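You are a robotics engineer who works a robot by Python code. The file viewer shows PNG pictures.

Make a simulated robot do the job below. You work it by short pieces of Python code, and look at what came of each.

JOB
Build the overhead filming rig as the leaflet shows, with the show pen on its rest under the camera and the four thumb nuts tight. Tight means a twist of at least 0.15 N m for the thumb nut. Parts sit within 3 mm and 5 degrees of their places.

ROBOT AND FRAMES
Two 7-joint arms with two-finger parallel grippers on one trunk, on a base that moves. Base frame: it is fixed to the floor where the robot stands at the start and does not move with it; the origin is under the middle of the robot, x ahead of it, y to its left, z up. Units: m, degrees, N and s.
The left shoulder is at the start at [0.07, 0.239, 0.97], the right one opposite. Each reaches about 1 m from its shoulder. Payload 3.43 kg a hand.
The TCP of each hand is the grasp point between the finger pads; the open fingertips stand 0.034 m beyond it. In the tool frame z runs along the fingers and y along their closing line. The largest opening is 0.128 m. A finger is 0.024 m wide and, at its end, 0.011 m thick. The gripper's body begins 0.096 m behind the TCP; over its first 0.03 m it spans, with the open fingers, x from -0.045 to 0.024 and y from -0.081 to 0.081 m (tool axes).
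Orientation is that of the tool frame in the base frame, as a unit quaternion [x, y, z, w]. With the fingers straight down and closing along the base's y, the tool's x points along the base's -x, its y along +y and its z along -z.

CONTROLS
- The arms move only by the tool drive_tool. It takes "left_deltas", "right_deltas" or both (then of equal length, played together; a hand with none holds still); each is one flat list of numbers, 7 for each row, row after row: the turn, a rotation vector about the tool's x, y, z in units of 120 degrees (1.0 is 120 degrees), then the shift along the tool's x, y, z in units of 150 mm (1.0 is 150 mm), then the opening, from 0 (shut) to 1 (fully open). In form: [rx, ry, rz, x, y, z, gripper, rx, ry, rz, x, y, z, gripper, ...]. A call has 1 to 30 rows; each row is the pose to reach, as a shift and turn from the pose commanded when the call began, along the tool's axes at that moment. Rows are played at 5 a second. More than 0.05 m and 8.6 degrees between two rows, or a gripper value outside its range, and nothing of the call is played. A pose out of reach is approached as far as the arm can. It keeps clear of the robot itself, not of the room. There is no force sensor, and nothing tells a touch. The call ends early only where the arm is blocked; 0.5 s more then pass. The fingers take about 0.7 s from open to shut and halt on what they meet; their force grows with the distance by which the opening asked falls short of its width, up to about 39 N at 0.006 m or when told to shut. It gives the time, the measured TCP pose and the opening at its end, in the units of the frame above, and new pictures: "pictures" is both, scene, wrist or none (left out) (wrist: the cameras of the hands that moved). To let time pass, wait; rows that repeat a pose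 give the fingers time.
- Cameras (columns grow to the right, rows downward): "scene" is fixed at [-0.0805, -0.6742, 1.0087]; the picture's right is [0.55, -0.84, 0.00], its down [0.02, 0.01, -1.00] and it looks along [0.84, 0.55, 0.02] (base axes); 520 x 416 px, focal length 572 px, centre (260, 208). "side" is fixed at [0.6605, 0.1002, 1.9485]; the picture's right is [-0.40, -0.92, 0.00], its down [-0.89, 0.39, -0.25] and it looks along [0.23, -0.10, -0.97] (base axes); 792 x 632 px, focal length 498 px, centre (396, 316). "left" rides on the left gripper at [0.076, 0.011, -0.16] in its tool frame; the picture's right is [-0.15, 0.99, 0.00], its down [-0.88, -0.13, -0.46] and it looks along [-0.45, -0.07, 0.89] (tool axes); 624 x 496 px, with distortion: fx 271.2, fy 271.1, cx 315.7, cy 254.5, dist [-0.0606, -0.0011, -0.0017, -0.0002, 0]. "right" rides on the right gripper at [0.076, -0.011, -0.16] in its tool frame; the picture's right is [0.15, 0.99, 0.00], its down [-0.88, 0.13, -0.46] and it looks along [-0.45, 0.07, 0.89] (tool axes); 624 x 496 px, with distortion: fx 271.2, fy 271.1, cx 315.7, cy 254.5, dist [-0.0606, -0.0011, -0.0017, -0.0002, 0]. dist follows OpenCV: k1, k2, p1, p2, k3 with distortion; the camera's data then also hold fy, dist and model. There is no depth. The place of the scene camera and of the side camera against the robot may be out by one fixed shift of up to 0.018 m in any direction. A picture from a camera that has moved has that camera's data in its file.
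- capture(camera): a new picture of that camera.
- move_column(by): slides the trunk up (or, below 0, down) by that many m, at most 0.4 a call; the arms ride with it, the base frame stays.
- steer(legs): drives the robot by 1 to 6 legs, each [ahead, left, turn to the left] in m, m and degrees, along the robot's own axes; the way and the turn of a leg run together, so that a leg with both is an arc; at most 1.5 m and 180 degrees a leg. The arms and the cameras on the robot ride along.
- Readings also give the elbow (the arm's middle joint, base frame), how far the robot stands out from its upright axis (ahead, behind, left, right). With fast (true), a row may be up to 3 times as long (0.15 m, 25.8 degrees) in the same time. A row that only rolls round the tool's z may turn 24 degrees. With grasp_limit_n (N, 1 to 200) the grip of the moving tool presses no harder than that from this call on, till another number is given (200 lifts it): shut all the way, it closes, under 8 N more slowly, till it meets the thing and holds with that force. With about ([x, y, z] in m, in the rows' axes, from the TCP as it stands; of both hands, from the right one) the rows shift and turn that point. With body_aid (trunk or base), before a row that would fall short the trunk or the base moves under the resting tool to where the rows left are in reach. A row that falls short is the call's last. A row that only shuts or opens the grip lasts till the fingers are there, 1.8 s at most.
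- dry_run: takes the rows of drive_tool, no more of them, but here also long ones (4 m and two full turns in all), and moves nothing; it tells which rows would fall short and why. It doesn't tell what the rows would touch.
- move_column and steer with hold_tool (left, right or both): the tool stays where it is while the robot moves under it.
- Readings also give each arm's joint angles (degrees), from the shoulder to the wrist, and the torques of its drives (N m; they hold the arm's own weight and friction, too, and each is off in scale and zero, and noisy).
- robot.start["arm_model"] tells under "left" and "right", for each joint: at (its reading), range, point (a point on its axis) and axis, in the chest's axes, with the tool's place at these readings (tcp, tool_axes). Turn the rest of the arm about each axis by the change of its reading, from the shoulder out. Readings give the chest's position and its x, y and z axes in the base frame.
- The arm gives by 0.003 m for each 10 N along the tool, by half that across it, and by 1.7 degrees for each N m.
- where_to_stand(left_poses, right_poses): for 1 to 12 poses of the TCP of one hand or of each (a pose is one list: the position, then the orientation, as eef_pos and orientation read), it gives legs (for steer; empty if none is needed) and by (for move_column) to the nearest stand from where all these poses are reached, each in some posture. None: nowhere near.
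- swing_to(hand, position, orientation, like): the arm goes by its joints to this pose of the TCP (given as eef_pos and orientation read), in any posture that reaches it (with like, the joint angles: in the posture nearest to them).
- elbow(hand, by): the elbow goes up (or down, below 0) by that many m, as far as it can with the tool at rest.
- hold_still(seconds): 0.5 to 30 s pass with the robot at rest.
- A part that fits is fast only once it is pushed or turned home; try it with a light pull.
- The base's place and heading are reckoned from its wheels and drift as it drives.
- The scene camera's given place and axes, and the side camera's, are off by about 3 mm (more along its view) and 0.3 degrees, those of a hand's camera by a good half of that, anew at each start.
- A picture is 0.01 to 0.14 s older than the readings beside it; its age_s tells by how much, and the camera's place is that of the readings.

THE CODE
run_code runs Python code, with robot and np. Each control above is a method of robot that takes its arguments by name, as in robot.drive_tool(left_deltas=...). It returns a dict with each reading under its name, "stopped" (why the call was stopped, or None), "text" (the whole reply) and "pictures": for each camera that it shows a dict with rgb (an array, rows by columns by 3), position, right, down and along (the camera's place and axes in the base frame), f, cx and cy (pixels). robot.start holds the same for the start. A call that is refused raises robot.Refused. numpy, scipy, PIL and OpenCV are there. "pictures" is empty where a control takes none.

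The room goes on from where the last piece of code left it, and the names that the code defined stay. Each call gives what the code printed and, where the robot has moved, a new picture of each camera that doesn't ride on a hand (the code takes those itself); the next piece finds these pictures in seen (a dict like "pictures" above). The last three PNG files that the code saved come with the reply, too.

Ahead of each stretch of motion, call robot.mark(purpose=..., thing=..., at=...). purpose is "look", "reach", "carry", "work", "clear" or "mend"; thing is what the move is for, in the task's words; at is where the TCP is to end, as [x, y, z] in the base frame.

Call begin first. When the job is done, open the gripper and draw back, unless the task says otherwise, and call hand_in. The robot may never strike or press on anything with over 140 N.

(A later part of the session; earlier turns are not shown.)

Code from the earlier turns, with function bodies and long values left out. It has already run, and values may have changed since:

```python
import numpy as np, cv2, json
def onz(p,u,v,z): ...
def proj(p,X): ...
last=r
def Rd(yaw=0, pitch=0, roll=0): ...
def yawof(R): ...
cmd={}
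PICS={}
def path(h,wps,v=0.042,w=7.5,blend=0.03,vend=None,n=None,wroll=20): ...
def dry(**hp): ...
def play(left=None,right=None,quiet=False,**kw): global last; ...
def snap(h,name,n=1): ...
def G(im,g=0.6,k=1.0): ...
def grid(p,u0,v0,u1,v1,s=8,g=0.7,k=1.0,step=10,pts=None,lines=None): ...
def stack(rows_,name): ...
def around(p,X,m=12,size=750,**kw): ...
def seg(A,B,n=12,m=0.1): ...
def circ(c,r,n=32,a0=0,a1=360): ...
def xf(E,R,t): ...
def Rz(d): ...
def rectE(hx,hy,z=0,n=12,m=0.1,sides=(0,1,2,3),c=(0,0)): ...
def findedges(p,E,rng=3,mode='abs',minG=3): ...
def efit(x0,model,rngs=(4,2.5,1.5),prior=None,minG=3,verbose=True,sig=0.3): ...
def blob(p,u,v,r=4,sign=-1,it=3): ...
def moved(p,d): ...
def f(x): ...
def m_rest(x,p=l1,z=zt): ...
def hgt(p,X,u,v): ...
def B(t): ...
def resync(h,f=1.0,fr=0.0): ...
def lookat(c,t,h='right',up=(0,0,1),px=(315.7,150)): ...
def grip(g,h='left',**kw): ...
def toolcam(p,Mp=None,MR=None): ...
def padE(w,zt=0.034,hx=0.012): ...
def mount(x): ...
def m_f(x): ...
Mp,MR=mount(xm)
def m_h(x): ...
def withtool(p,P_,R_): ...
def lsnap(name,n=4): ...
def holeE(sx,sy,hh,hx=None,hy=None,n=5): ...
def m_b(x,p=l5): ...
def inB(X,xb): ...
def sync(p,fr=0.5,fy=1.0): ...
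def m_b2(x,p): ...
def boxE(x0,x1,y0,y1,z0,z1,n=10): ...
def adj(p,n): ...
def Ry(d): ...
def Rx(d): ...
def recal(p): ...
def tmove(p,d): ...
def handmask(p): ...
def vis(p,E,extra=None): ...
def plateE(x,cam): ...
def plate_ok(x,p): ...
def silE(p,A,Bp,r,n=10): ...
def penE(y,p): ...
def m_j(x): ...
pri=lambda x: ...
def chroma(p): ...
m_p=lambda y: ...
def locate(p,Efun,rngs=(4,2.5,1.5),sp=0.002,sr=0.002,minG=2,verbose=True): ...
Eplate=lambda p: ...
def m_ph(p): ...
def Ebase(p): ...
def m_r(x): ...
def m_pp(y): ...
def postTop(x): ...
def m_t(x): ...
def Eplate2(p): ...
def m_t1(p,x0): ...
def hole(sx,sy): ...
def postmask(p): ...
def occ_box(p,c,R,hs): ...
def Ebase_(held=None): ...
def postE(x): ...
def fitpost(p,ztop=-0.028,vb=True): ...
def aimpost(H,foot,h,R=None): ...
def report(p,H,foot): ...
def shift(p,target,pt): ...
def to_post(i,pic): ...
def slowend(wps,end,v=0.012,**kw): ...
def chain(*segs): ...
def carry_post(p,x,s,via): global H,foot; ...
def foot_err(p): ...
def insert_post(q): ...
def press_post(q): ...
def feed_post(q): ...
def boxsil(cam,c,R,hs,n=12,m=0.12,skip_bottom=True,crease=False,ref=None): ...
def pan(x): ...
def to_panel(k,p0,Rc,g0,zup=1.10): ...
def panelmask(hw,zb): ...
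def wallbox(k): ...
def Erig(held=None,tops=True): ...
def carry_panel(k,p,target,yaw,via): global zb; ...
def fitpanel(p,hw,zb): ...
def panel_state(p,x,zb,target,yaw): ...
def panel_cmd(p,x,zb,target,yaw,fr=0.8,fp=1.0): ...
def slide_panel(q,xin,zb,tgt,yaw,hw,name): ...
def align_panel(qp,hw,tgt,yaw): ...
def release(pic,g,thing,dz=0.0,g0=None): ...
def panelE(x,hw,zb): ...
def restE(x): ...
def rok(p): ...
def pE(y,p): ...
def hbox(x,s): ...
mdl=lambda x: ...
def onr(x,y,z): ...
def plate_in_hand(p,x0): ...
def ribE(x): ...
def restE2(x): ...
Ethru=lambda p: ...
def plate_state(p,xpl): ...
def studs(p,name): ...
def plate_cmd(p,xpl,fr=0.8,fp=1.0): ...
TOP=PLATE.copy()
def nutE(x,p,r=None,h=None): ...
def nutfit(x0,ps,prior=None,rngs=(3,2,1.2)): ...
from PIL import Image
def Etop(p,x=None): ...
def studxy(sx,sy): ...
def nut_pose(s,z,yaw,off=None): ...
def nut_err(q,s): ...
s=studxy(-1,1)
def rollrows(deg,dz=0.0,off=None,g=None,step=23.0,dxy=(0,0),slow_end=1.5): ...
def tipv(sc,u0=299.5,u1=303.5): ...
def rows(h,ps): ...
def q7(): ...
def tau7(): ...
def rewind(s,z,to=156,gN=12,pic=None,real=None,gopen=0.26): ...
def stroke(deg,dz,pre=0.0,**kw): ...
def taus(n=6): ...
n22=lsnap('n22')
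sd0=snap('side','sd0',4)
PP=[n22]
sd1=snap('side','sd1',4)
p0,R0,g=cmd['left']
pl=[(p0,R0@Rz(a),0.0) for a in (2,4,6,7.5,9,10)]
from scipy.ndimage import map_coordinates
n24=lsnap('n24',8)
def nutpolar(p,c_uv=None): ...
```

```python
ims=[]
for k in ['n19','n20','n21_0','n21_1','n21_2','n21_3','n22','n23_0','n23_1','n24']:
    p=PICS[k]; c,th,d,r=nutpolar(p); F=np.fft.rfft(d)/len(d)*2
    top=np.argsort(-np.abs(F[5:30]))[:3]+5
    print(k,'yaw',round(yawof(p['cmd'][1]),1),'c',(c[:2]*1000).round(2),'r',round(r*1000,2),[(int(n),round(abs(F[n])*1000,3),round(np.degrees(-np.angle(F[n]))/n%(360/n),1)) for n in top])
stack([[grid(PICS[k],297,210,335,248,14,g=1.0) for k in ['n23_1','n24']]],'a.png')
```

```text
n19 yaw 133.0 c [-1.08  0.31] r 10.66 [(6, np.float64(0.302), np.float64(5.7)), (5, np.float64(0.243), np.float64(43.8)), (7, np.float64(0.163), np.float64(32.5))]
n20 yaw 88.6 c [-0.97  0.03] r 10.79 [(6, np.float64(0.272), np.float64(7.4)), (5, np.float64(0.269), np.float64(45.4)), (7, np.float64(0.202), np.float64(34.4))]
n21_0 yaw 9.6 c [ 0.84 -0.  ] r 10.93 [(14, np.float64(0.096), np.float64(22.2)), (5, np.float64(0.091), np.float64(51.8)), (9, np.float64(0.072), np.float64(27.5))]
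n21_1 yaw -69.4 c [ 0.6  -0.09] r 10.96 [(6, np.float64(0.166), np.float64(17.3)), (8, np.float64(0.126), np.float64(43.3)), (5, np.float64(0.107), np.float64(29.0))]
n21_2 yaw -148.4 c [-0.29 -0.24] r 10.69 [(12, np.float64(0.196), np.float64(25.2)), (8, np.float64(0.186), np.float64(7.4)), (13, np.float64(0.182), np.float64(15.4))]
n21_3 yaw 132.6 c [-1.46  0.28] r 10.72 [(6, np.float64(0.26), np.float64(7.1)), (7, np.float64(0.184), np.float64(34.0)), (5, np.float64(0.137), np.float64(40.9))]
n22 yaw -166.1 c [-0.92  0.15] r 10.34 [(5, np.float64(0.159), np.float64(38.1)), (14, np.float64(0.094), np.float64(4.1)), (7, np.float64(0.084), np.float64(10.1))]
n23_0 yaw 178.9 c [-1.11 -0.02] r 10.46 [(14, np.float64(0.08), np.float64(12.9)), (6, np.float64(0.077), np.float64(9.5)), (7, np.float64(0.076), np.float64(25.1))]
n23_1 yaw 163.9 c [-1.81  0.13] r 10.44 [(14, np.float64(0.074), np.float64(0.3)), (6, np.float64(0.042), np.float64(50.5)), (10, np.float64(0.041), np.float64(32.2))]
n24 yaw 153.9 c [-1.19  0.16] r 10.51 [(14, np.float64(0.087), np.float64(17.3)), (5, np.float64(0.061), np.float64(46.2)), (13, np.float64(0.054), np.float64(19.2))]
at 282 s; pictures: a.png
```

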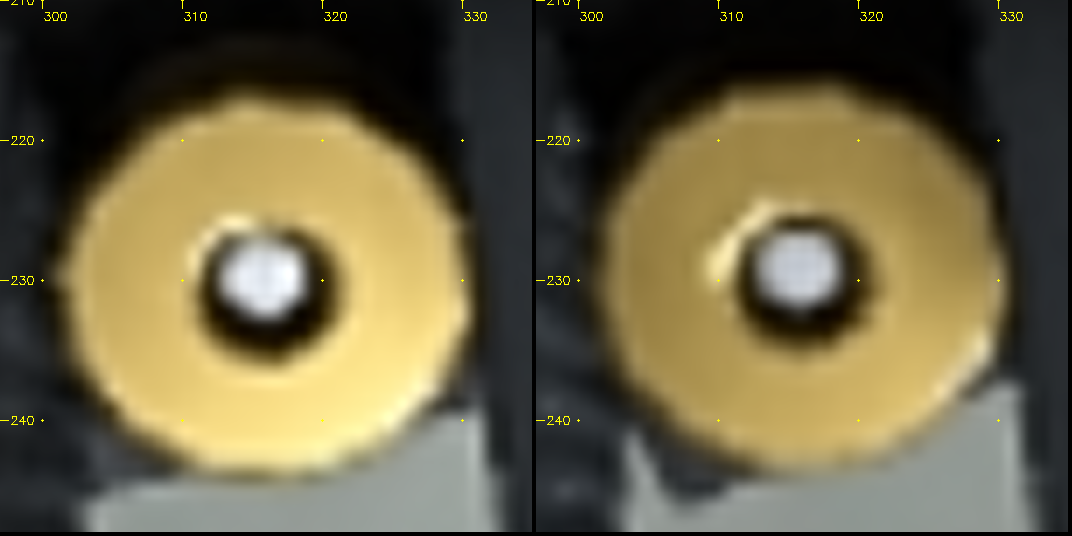

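```python
a=locate(n24,Etop); ta=last['left_joint torques']
p0,R0,g=cmd['left']; p0=p0.copy()
play(left=path('left',[(p0-[0,0,0.0055],R0,0.0)],n=4),grasp_limit_n=9)
n25=lsnap('n25',6); b=locate(n25,Etop)
print('moved mm',((b['tool'][0]-a['tool'][0])*1000).round(2), 'dtau',np.round(np.array(last['left_joint torques'])-ta,2))
print(nutpolar(n25)[0],nutpolar(n24)[0])
stack([[grid(n25,297,210,335,248,14,g=1.0),grid(snap('scene','sc25',6),295,188,325,215,18,g=0.8)]],'a.png')
```

```text
[42/44 med 0.10] 
 sd [0.0002 0.0001 0.0002 0.0014 0.0016 0.0009]
tool [ 0.2327 -0.6263  1.0646] d mm [1.1 0.9 0.9] deg [ 0.12 -0.02  0.07] | vs cmd [1.4 0.2 0.6] [0.39 0.2  0.16]
t=283.4 left cmd [ 0.2313 -0.6265  1.0585] err mm [ 0.1 -1.   4.8] rot [ 0.34  0.   -0.42] w 0.0216 
   q [99.8, 34.2, -97.9, 105.9, 96.9, -85.7, -135.4] tau [22.67, -3.94, 9.13, -0.69, 0.2, 0.44, 0.14] elbow [ 0.089 -0.32   1.323]
[43/44 med 0.10] 
 sd [0.0002 0.0001 0.0002 0.0014 0.0016 0.0009]
tool [ 0.2324 -0.6262  1.0627] d mm [0.7 1.5 0. ] deg [ 0.1   0.06 -0.07] | vs cmd [1.1 0.3 4.2] [ 0.39  0.09 -0.54]
moved mm [-0.31  0.16 -1.86] dtau [-4.71 -1.64 -3.2  -0.36  0.08  0.23  0.13]
[-0.0017  0.0001  0.0255] [-0.0012  0.0002  0.0255]
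at 283 s; pictures: scene, side, a.png
```

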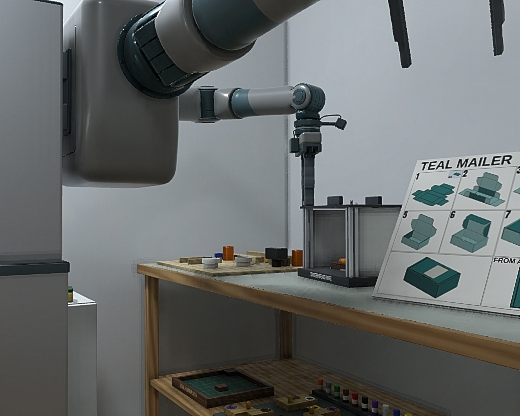

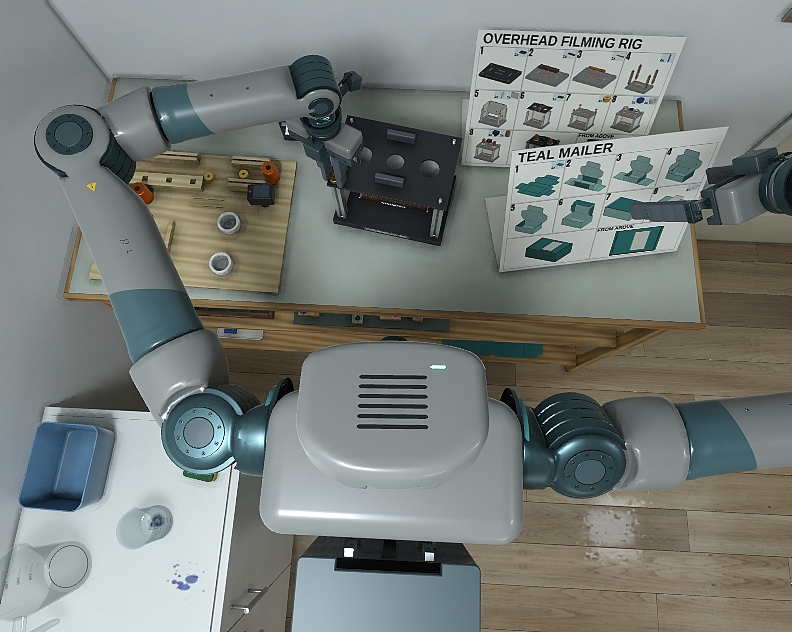

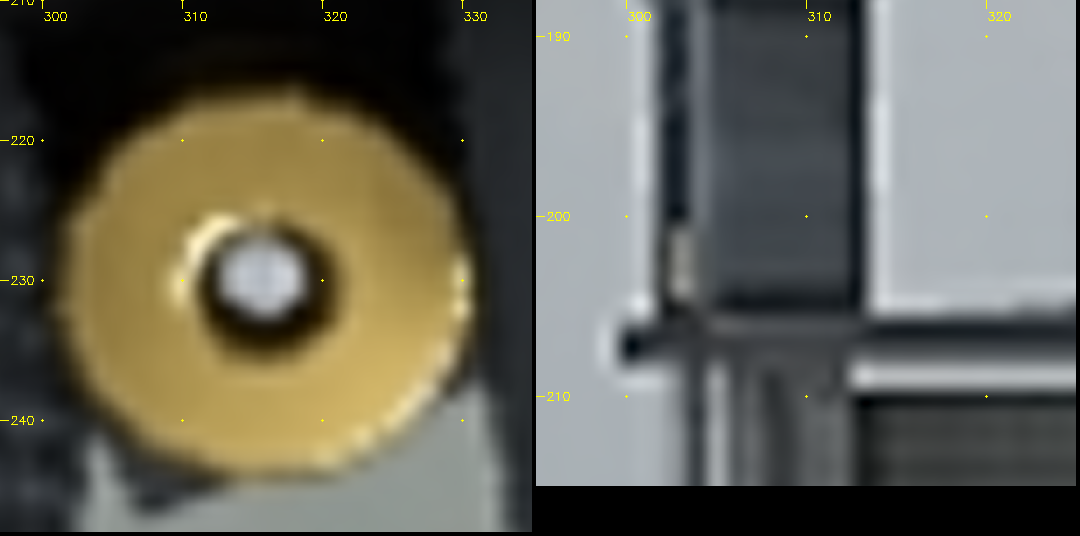

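```python
def ypath(wps,y0,**kw):
    """wps: (pos, yaw (unwrapped), g); long turns are split so that they go the right way round"""
    out=[]; p=cmd['left'][0]; y=y0; g=cmd['left'][2]
    for P_,Y_,G_ in wps:
        P_=np.array(P_,float); m=int(np.ceil(abs(Y_-y)/120+1e-9)) or 1
        for i in range(1,m+1): out.append((p+(P_-p)*i/m,Rd(y+(Y_-y)*i/m),g+(G_-g)*i/m))
        p,y,g=P_,Y_,G_
    return path('left',out,**kw)
def curyaw():
    """the yaw, unwrapped by the wrist joint"""
    y=yawof(cmd['left'][1]); return y+360*round((q7()-65-y)/360)
def go(pl,**kw):
    try: play(left=pl,**kw)
    except robot.Refused as e:
        print('refused:',e); play(left=pl,fast=True,**kw)
p0,R0,g=cmd['left']; p0=p0.copy()
robot.mark(purpose="clear",thing="thumb nut",at=B((p0[0],p0[1],1.10)))
play(left=[(p0+[0,0,0.004],R0,0.0),(p0+[0,0,0.0045],R0,0.26)],quiet=True)
y0=curyaw(); print(y0)
NC=np.array([0.157,-0.1805])
robot.mark(purpose="reach",thing="thumb nut",at=B((NC[0],NC[1],0.895)))
p0=cmd['left'][0]
pl=ypath([((p0[0],p0[1],1.105),y0,0.26),((0.205,-0.50,1.10),y0+35,0.26),((NC[0],NC[1]-0.01,0.975),-95,0.26),((NC[0],NC[1],0.925),-92,0.26)],y0,v=0.042,w=12,blend=0.025)
print(len(pl)); dry(left=pl); go(pl)
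c1=lsnap('c1')
c=onz(c1,*proj(c1,np.array([[*NC,0.8705]])),0.8705)
Image.fromarray(G(cv2.resize(c1['f32'],(1248,992),interpolation=cv2.INTER_CUBIC),0.8,1.0)).save('a.png')
print(proj(c1,np.array([[*NC,0.8705]])))
```

```text
-206.09999999999988
15
every row is in reach
refused: row 3 steps farther than a row can; nothing moved
t=288.5 left cmd [ 0.157  -0.1805  0.925 ] err mm [ 1.4 -0.5 -0.8] rot [ 0.    0.   -0.11] w 0.0334 
   q [91.1, 78.4, -107.7, 95.1, 88.5, -73.3, -75.1] tau [15.68, -2.73, 11.65, -0.38, -0.2, 0.1, 0.1] elbow [-0.163 -0.117  1.259]
[314.134  215.3038]
at 288 s; pictures: scene, side, a.png
```

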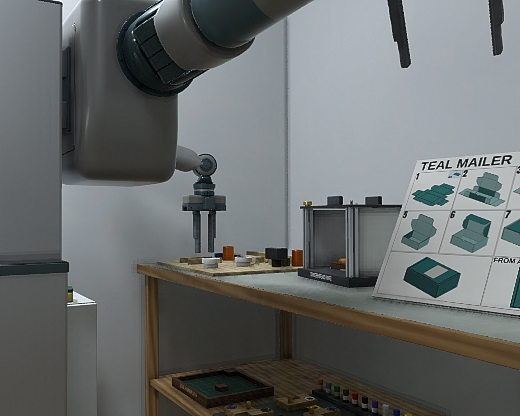

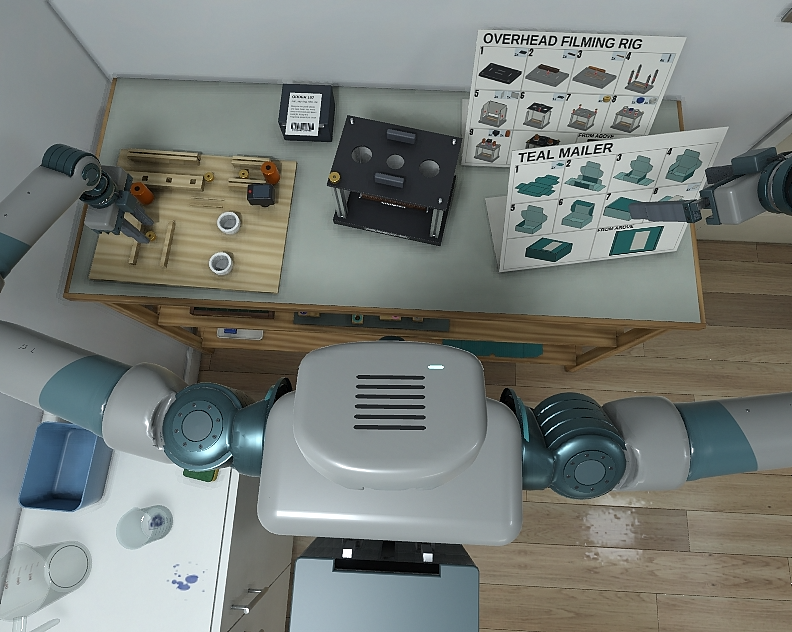

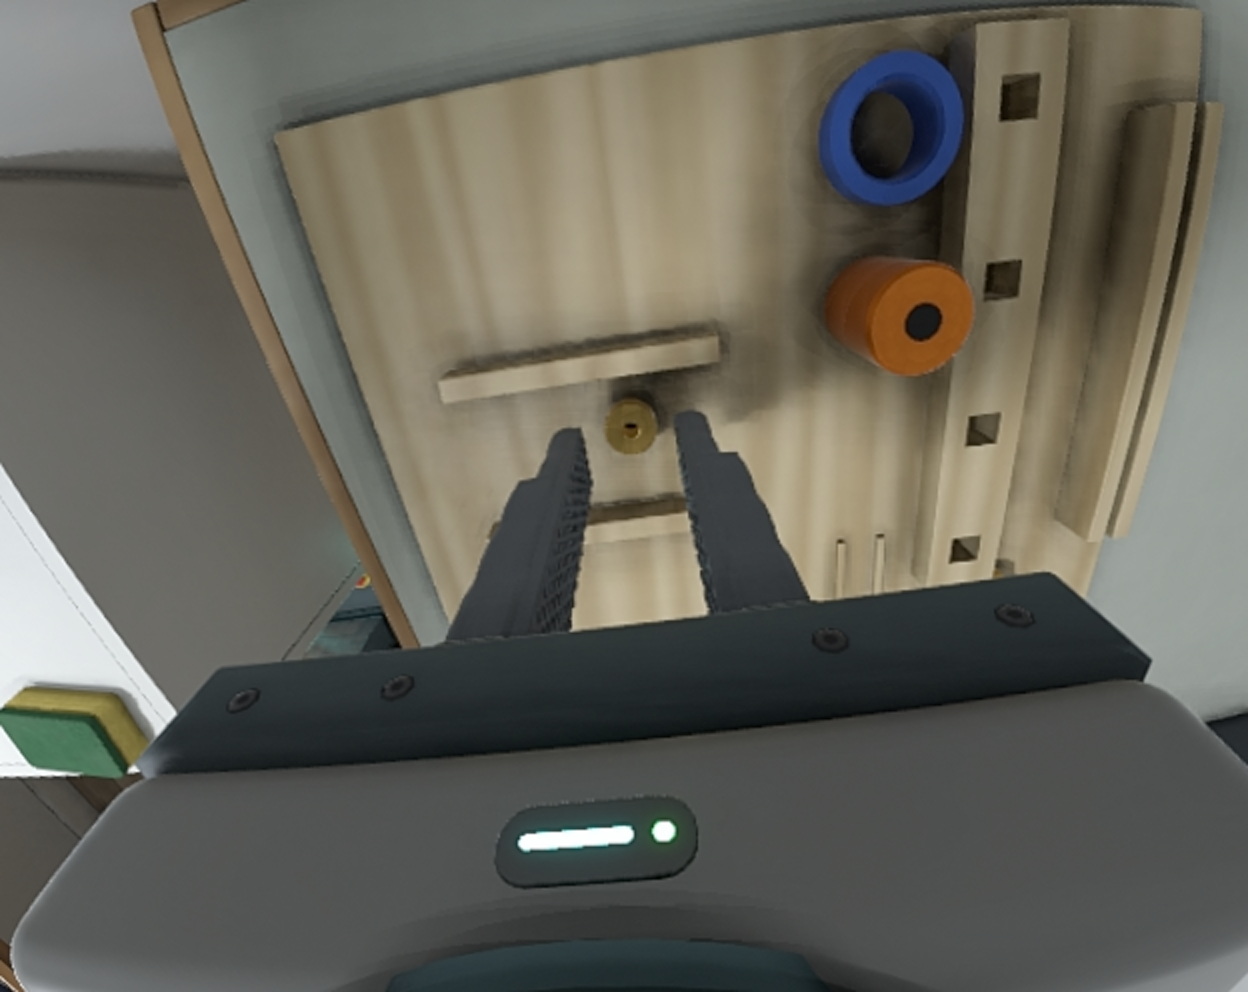

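```python
def findnut(p,uv=None,xy=None):
    c=onz(p,uv[0],uv[1],0.8705) if uv is not None else np.array([*xy,0.8705])
    x,m=nutfit([c[0],c[1],0.8705,0.0107],[p],prior=lambda x:np.r_[(x[2]-0.8705)/0.0001,(x[3]-0.0107)/0.0001])
    print('nut',x,'from pixel',c,'in tool',(p['tool'][1].T@(x[:3]-p['tool'][0])*1000).round(2)); return x,m
x,m=findnut(c1,(315.3,213.3))
for z in (0.873,0.88,0.885): print(z,onz(c1,315,188,z),onz(c1,315,260,z))
stack([[around(c1,m[0][1][:,:3],m=25,size=700)]],'a.png')
```

```text
[17/17 med 0.12] 
 sd [0.0001 0.0001 0.0001 0.0001]
nut [ 0.1578 -0.1801  0.8705  0.0107] from pixel [ 0.1583 -0.179   0.8705] in tool [ 1.07 -0.27 53.33]
0.873 [ 0.162 -0.158  0.873] [ 0.1502 -0.2202  0.873 ]
0.88 [ 0.1623 -0.1564  0.88  ] [ 0.1509 -0.2165  0.88  ]
0.885 [ 0.1625 -0.1552  0.885 ] [ 0.1514 -0.2138  0.885 ]
at 288 s; pictures: a.png
```

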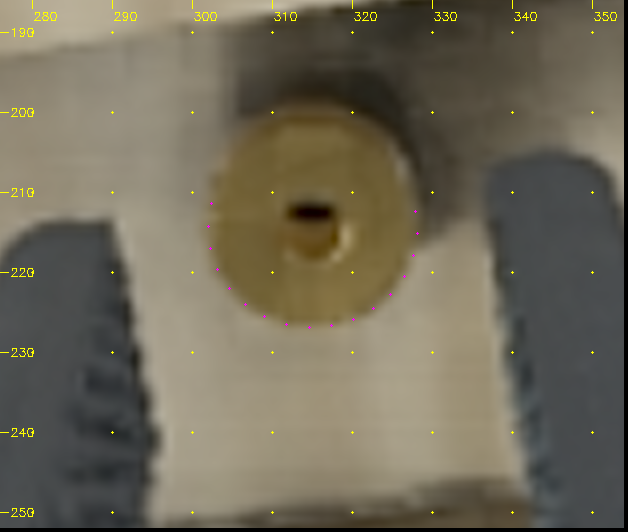

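```python
def down_to_nut(p,xy,z=0.8955,fr=0.5):
    c0=cmd['left'][0].copy(); sync(p,0.5,0.7); cmd['left'][0][:2]=cmd['left'][0][:2]*fr+c0[:2]*(1-fr)
    p0,Rc,g=cmd['left']; tg=np.array([xy[0],xy[1],z])
    play(left=path('left',[(np.array([tg[0],tg[1],0.912]),Rc,g),(tg,Rc,0.25)],v=0.015,blend=0.008))
    q=lsnap('_d'); return findnut(q,xy=xy)+(q,)
x,m,c2=down_to_nut(c1,(0.1578,-0.1799),fr=0.7)
t=c2['tool'][1].T@(x[:3]-c2['tool'][0])
if abs(t[0])<0.002 and abs(t[1])<0.002:
    grip(0.0,grasp_limit_n=18); c3=lsnap('c3'); x,m=findnut(c3,xy=x[:2]); print(nutpolar(c3)[0])
    stack([[around(c3,m[0][1][:,:3],m=25,size=700)]],'a.png')
```

```text
t=289.8 left cmd [ 0.1578 -0.1799  0.8955] err mm [-0.1 -0.6  1.1] rot [-0.15  0.09 -0.04] w 0.0329 
   q [87.9, 77.4, -108.3, 93.6, 88.1, -69.7, -75.4] tau [16.32, -0.09, 11.89, -0.77, -0.27, 0.17, 0.15] elbow [-0.157 -0.121  1.253]
[17/17 med 0.21] 
 sd [0.0001 0.0001 0.0001 0.0001]
nut [ 0.1577 -0.1801  0.8705  0.0109] from pixel [ 0.1578 -0.1799  0.8705] in tool [-0.37 -0.05 25.86]
t=291.2 left cmd [ 0.1578 -0.1799  0.8955] err mm [-0.  -0.4  1.2] rot [-0.28 -0.1  -0.14] w 0.021 
   q [87.8, 77.5, -108.2, 93.5, 88.3, -69.5, -75.7] tau [16.33, 0.33, 11.77, 0.18, -0.09, 0.31, 0.12] elbow [-0.157 -0.121  1.253]
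[7/7 med 0.10] 
 sd [0.0002 0.0002 0.0001 0.0001]
nut [ 0.1578 -0.1802  0.8705  0.0107] from pixel [ 0.1577 -0.1801  0.8705] in tool [ 0.06  0.04 25.56]
code104:10: RuntimeWarning: invalid value encountered in divide
  Gd=-np.gradient(V,axis=1); w=np.maximum(Gd-0.5*Gd.max(1,keepdims=True),0); r=(w*rr).sum(1)/w.sum(1)
[   nan    nan 0.0255]
at 291 s; pictures: scene, side, a.png
```

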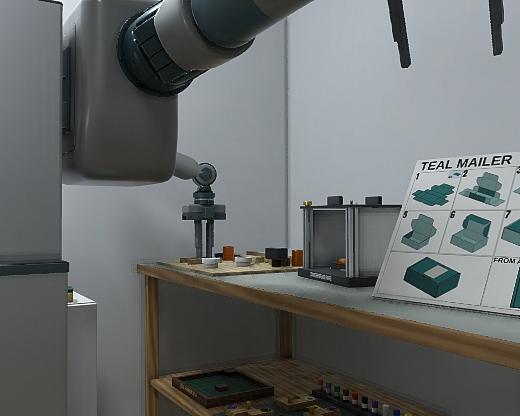

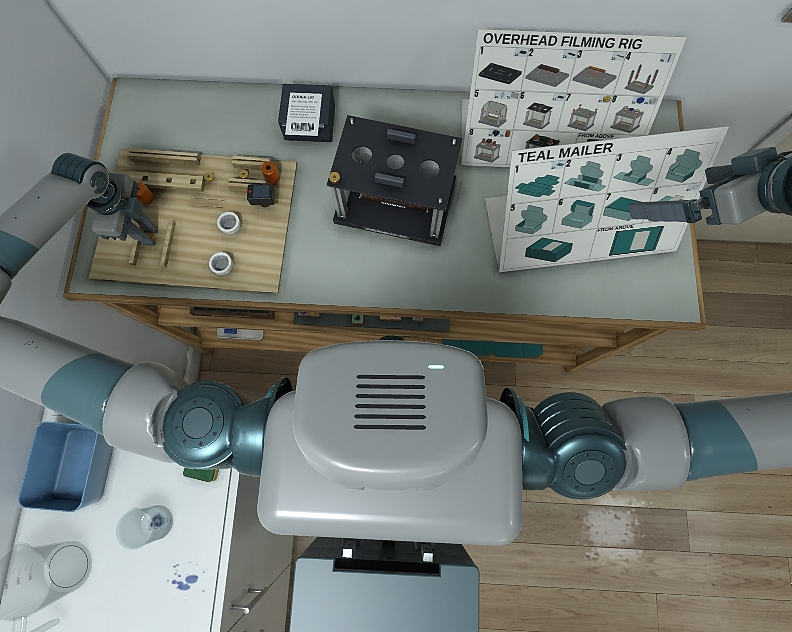

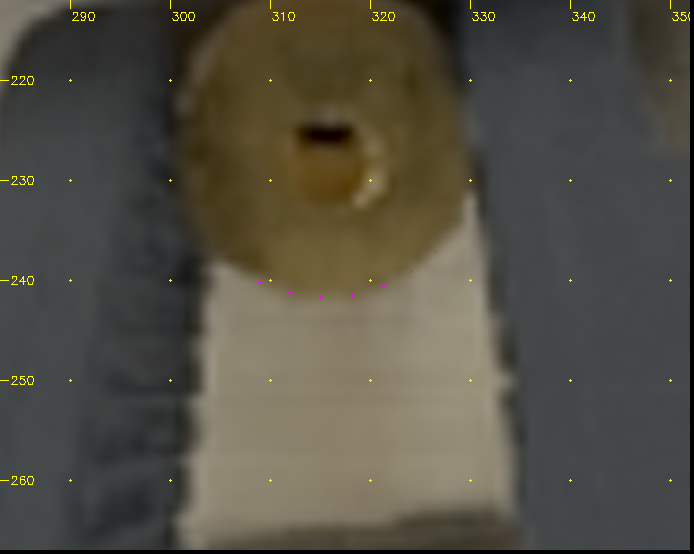

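```python
NUT=np.array([0.0003,0.0001,0.0252])
s=studxy(-1,-1); print(s)
p0,Rc,g=cmd['left']
robot.mark(purpose="carry",thing="thumb nut",at=B((s[0],s[1],1.067)))
pl=ypath([(p0+[0,0,0.065],-87,0),((0.175,-0.47,1.108),-5,0),((s[0],s[1],1.113),72,0)],-92,v=0.043,w=8,blend=0.035)
print(len(pl)); dry(left=pl); go(pl)
c4=lsnap('c4')
Image.fromarray(G(cv2.resize(c4['f32'],(1248,992),interpolation=cv2.INTER_CUBIC),0.7,1.0)).save('a.png')
```

```text
[ 0.1903 -0.8427]
23
every row is in reach
t=297.1 left cmd [ 0.1903 -0.8427  1.113 ] err mm [0.5 0.1 1.7] rot [ 0.01 -0.16 -0.37] w 0.021 
   q [110.1, 7.3, -102.1, 95.7, 109.0, -79.0, 156.5] tau [28.79, 2.47, 11.51, -3.92, -0.19, 0.21, 0.16] elbow [ 0.125 -0.511  1.405]
at 297 s; pictures: scene, side, a.png
```

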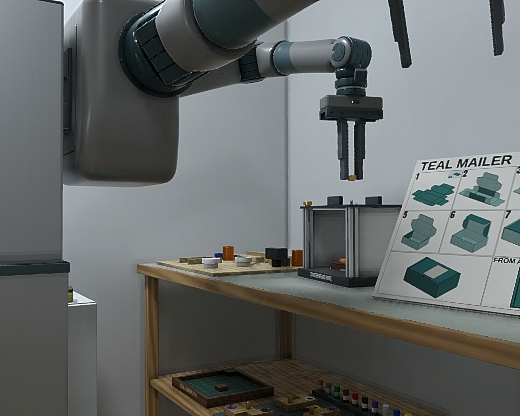

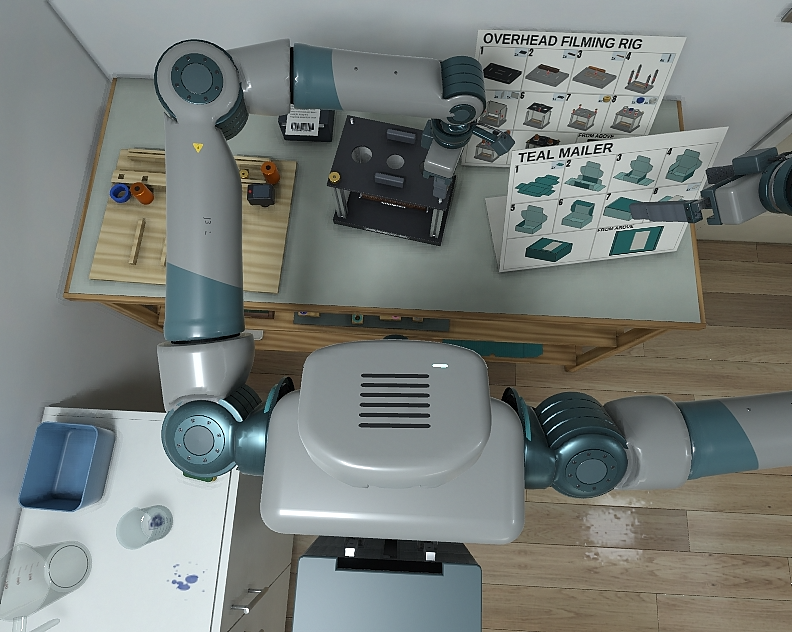

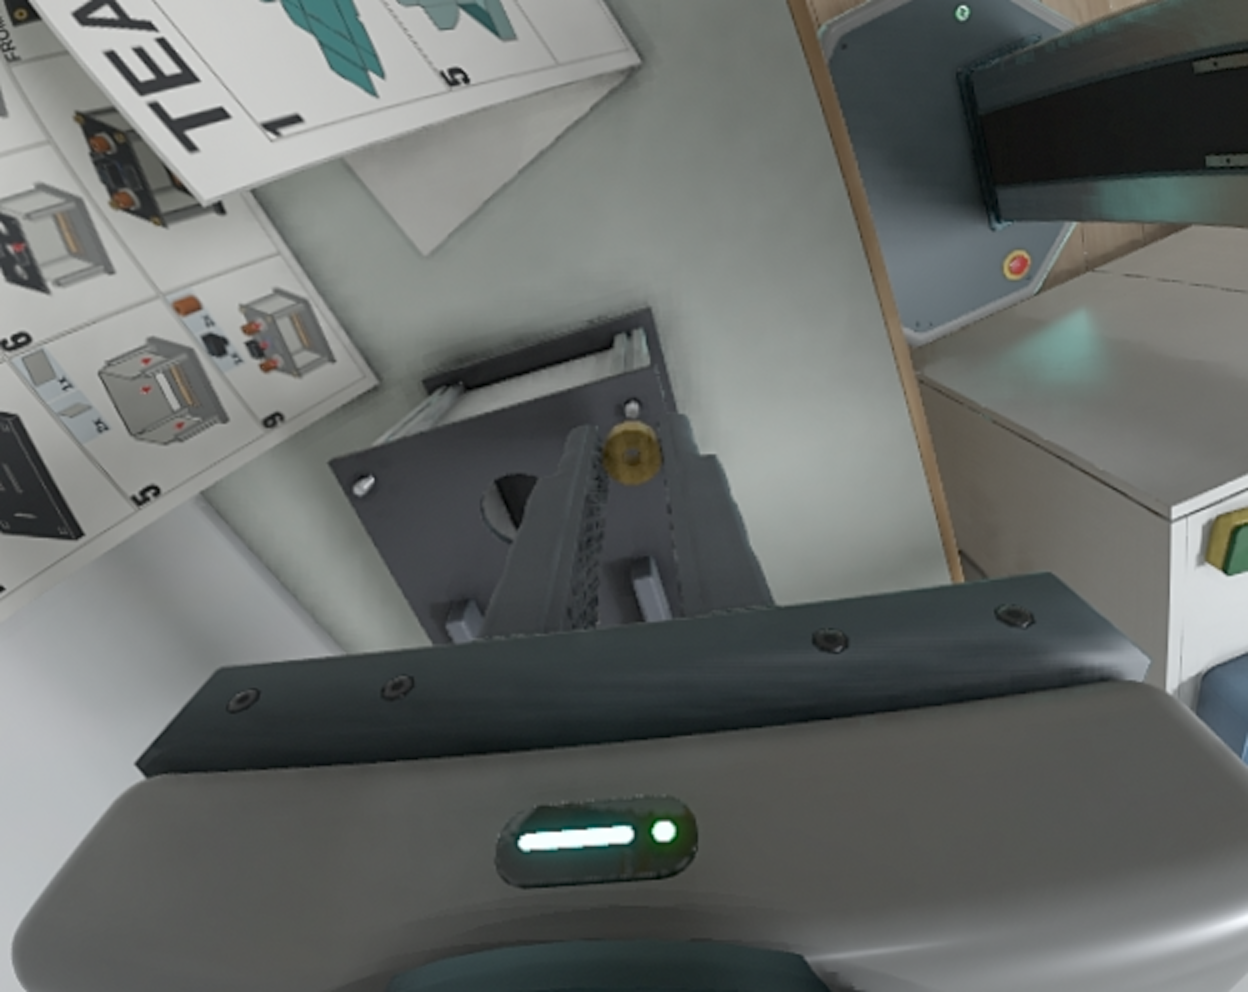

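```python
NM=np.zeros((496,624),np.uint8)
cv2.fillPoly(NM,[np.array([(280,208),(300,206),(328,202),(346,202),(351,222),(364,226),(394,305),(234,324),(264,236),(274,232)],np.int32)],1)
def Etop2(p,x=None,n=40):
    x=TOP if x is None else x; R_=Rz(x[3]); c=np.array(x[:3])
    E=xf(rectE(x[4],x[5],0,n,0.02),R_,c); nrm=np.cross(E[:,3:],[0,0,1]); f=((p['position']-E[:,:3])*nrm).sum(1)
    E[f>0,2]-=0.006
    H=xf(np.vstack([circ((0,x[9],0),x[6],24),circ((0,-x[9],0),x[6],24),circ((0,0,0),x[7],24)]),R_,c)
    f=((p['position']-H[:,:3])*np.cross(H[:,3:],[0,0,1])).sum(1)
    E=np.vstack([E,H[f>0]]); return E[vis(p,E,NM)]
c4L=locate(c4,Etop2,minG=3); nut_err(c4L,s)
X=np.array([[*s,1.0272],[*s,1.0385]])
stack([[grid(c4L,155,165,345,325,5,pts=c4L['E'][:,:3],step=20),grid(c4L,298,176,340,246,11,pts=X)]],'a.png')
```

```text
[63/64 med 0.10] 
 sd [0.0003 0.0002 0.0005 0.0018 0.0019 0.0009]
tool [ 0.1908 -0.8424  1.1149] d mm [0.5 0.1 0.2] deg [-0.02  0.04 -0.11] | vs cmd [0.6 0.3 1.9] [ 0.07 -0.09 -0.38]
nut bottom vs stud mm [0.43 0.06] z 1.0777 tilt deg [0.09 0.07] yaw 71.6
at 297 s; pictures: a.png
```

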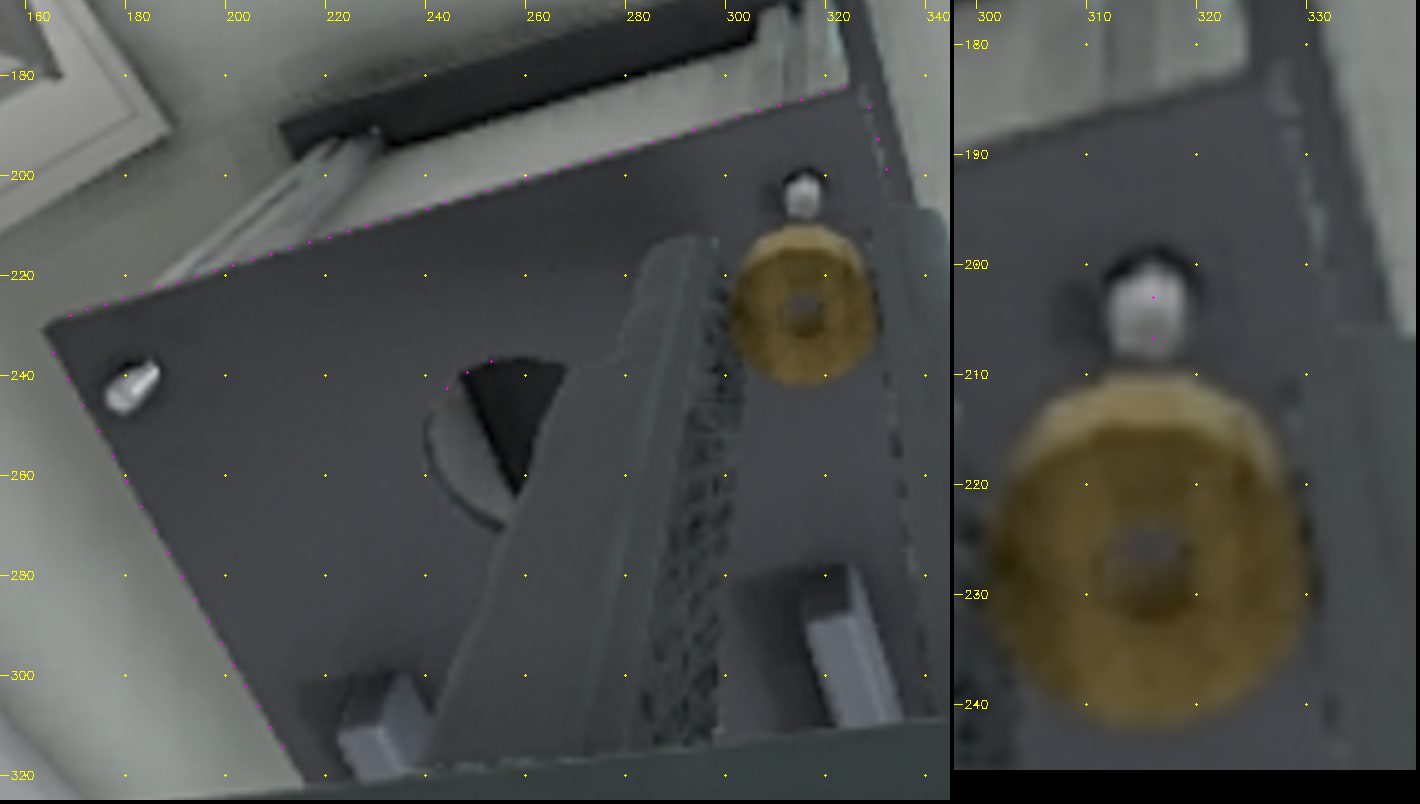

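```python
s=s+[0.0003,-0.0001]
def lower_nut(pL,s,yaw,z=1.0785,fr=0.6):
    c0=cmd['left'][0].copy(); sync(pL,0.5,0.7); cmd['left'][0]=cmd['left'][0]*fr+c0*(1-fr)
    P1,R1=nut_pose(s,z,yaw)
    play(left=path('left',[(P1+[0,0,0.012],R1,0),(P1,R1,0)],v=0.014,blend=0.006))
    q=locate(lsnap('_l'),Etop2,minG=3); nut_err(q,s); return q
c5=lower_nut(c4L,s,72)
stack([[grid(c5,155,165,345,325,5,pts=c5['E'][:,:3],step=20),grid(c5,298,176,340,246,11,pts=X)]],'a.png')
```

```text
t=298.5 left cmd [ 0.1907 -0.8425  1.0785] err mm [ 0.5  1.3 -0.3] rot [0.   0.   0.21] w 0.021 
   q [107.2, 7.0, -103.9, 96.5, 105.9, -76.8, 158.1] tau [28.37, 0.83, 11.36, -3.8, -0.17, 0.32, 0.18] elbow [ 0.133 -0.511  1.385]
[57/57 med 0.10] 
 sd [0.0003 0.0002 0.0004 0.0019 0.0019 0.0009]
tool [ 0.1905 -0.8427  1.0804] d mm [-0.2 -0.2  2.5] deg [ 0.    0.01 -0.09] | vs cmd [-0.3 -0.2  1.9] [0.14 0.1  0.17]
nut bottom vs stud mm [-0.35 -0.15] z 1.0432 tilt deg [-0.1   0.14] yaw 72.2
at 299 s; pictures: scene, side, a.png
```

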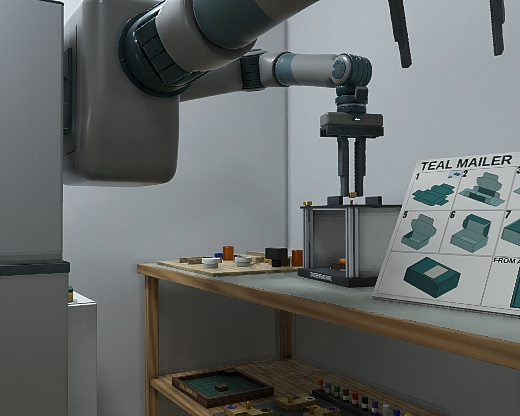

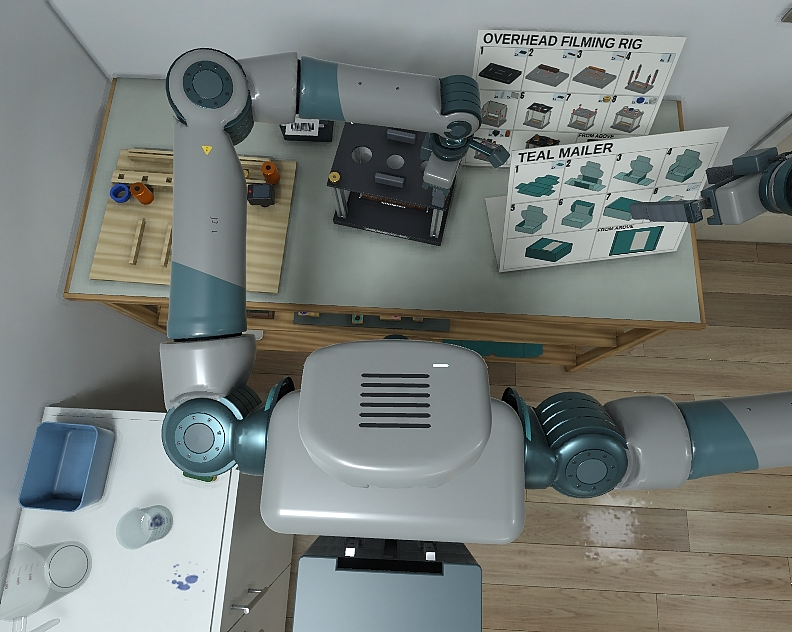

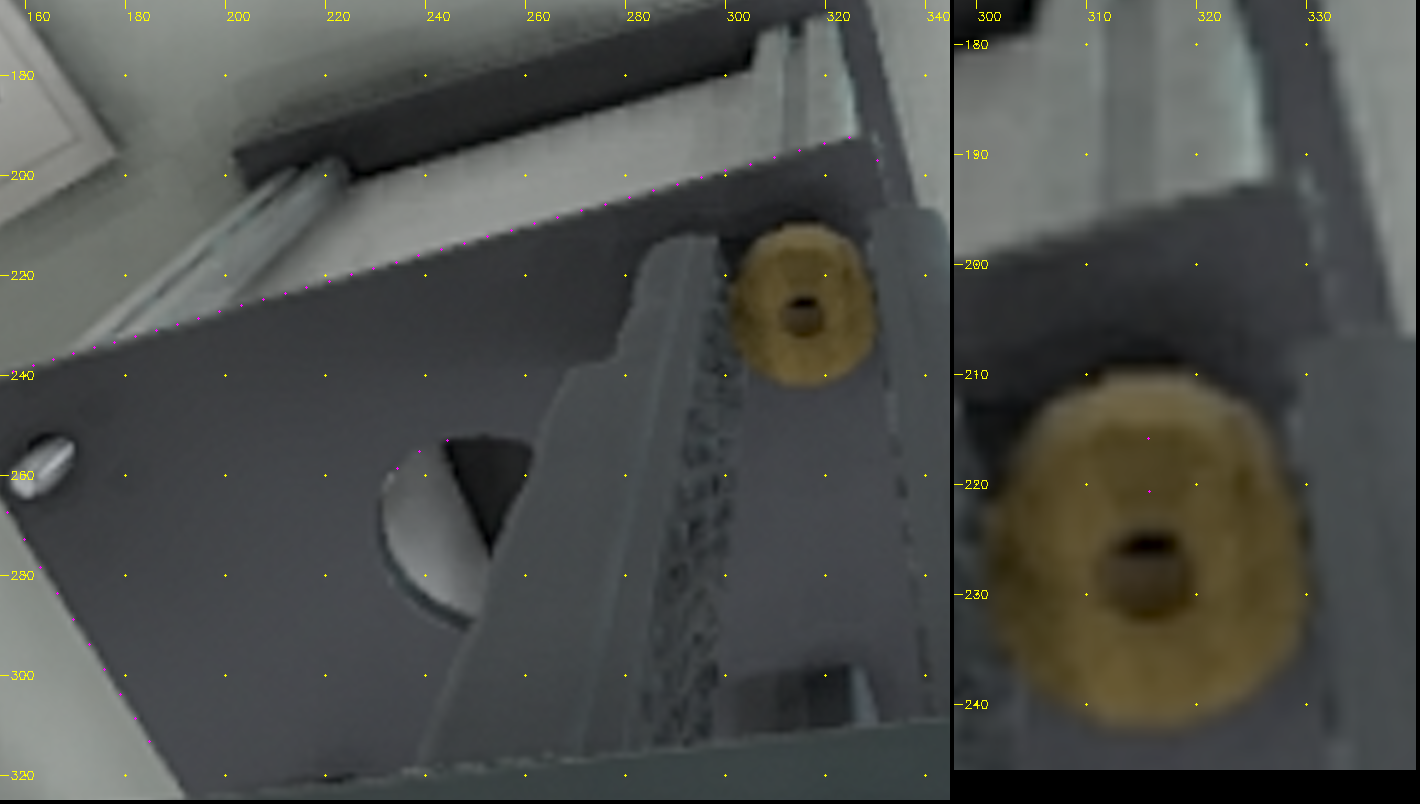

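```python
def seat_nut(pL,s,yaw,zreal,zc):
    sync(pL,0.5,0.7); cmd['left'][0][2]=zreal
    P1,R1=nut_pose(s,zc,yaw)
    play(left=path('left',[(P1,R1,0)],n=5))
    q=locate(lsnap('_s'),Etop2,minG=3); b=nut_err(q,s); return q,b
c6,b=seat_nut(c5,s,72,1.0797,1.0663)
ok=b[2]<1.0335 and np.linalg.norm(b[:2]-s)<0.0012
print(ok)
if ok:
    robot.mark(purpose="work",thing="thumb nut",at=B((s[0],s[1],1.064)))
    play(left=rollrows(q7()+160,0.0011))
    c7=locate(lsnap('c7'),Etop2,minG=3); nut_err(c7,s)
    stack([[grid(c6,297,205,335,248,12),grid(c7,297,205,335,248,12),grid(snap('scene','sc',6),340,188,370,215,18,g=0.8)]],'a.png')
```

```text
t=299.8 left cmd [ 0.1907 -0.8425  1.0663] err mm [-0.3  0.9  2.5] rot [0.07 0.09 0.21] w 0.021 
   q [106.2, 6.8, -104.4, 96.5, 105.0, -76.2, 158.2] tau [25.68, 1.38, 9.2, -3.76, -0.88, 0.37, 0.2] elbow [ 0.132 -0.513  1.378]
[53/53 med 0.10] 
 sd [0.0006 0.0002 0.0007 0.0019 0.0019 0.0009]
tool [ 0.1893 -0.8427  1.0698] d mm [-0.5  0.   1.6] deg [-0.02  0.01 -0.02] | vs cmd [-1.5 -0.2  3.5] [0.15 0.01 0.1 ]
nut bottom vs stud mm [-1.46 -0.14] z 1.0326 tilt deg [-0.01  0.15] yaw 72.1
False
at 300 s; pictures: scene, side
```

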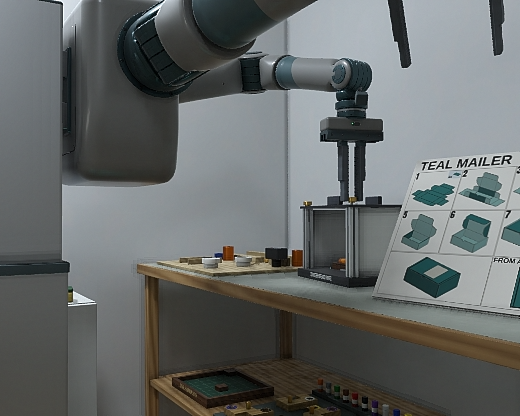

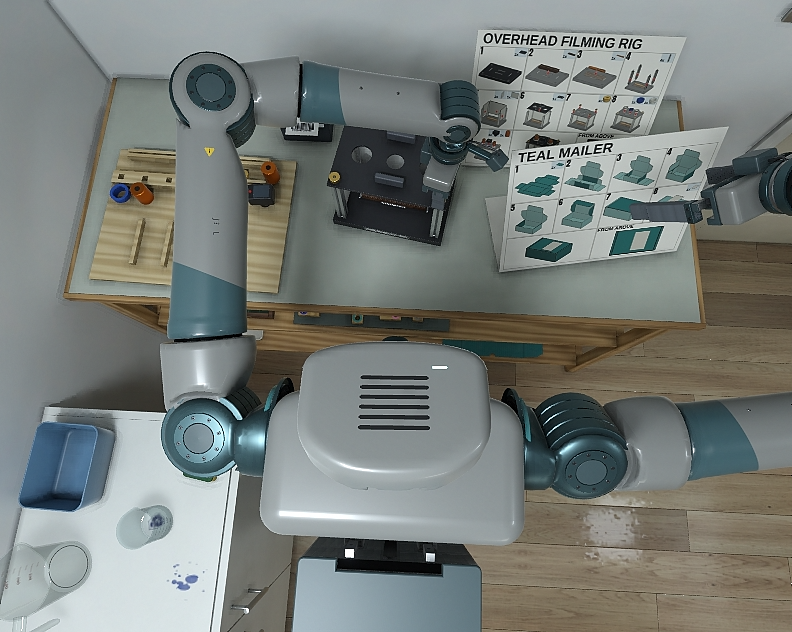

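```python
stack([[grid(c6,297,185,340,248,12,pts=X),grid(snap('scene','sc',6),338,188,368,215,24,g=0.8)]],'a.png')
```

```text
at 300 s; pictures: a.png
```

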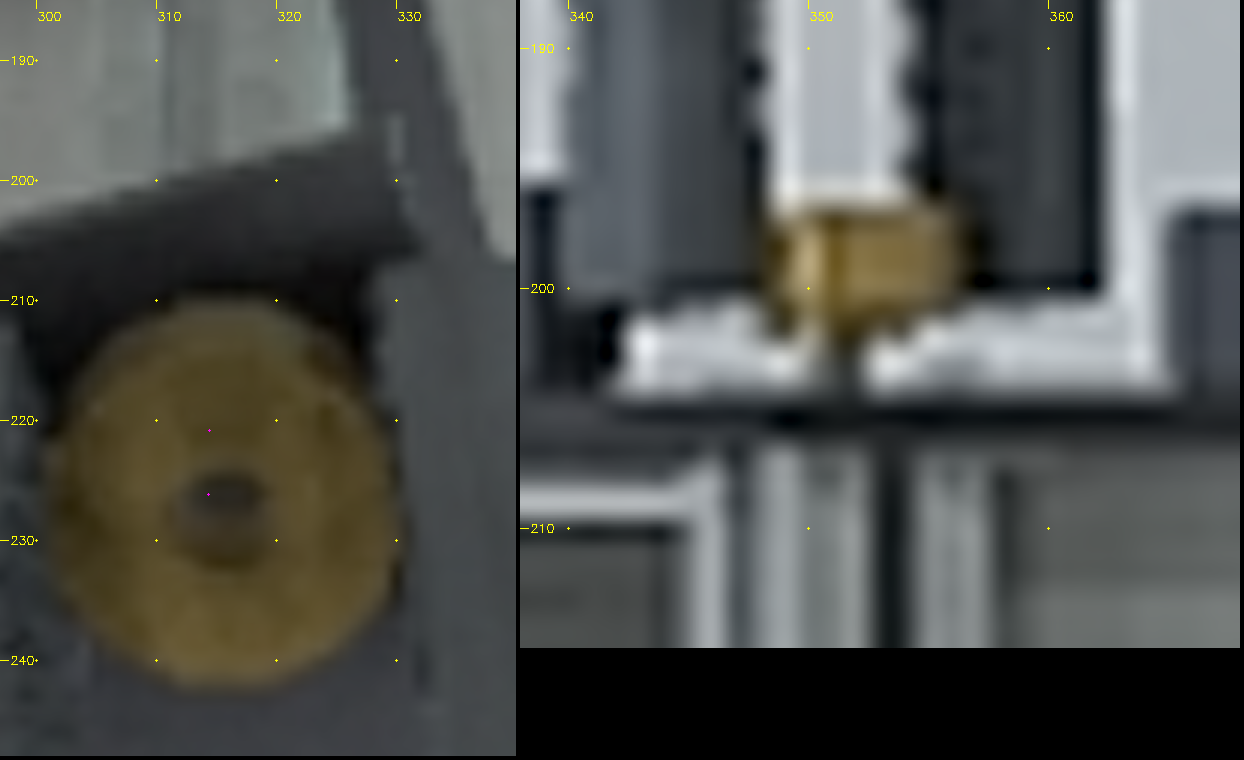

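```python
robot.mark(purpose="work",thing="thumb nut",at=B((s[0],s[1],1.064)))
play(left=rollrows(q7()+162,0.0008))
c7=locate(lsnap('c7'),Etop2,minG=3); nut_err(c7,s)
stack([[grid(c7,297,205,335,248,12),grid(snap('scene','sc',6),338,188,368,215,18,g=0.8)]],'a.png')
```

```text
t=303.6 left cmd [ 0.1905 -0.8424  1.0655] err mm [-1.  -0.1  1.8] rot [-0.11  0.04  0.43] w 0.021 
   q [94.2, 8.4, -89.4, 96.7, 94.2, -90.5, -159.1] tau [25.98, 0.22, 8.86, -2.1, -0.56, 0.25, 0.14] elbow [ 0.149 -0.502  1.3  ]
[90/94 med 0.10] 
 sd [0.0002 0.0001 0.0003 0.0014 0.0016 0.0007]
tool [ 0.1905 -0.8426  1.0677] d mm [0.6 0.  0.9] deg [-0.07  0.12 -0.01] | vs cmd [-0.  -0.2  2.2] [-0.01  0.1   0.45]
nut bottom vs stud mm [-0.09 -0.2 ] z 1.0305 tilt deg [-0.1  -0.01] yaw 112.2
at 304 s; pictures: scene, side, a.png
```

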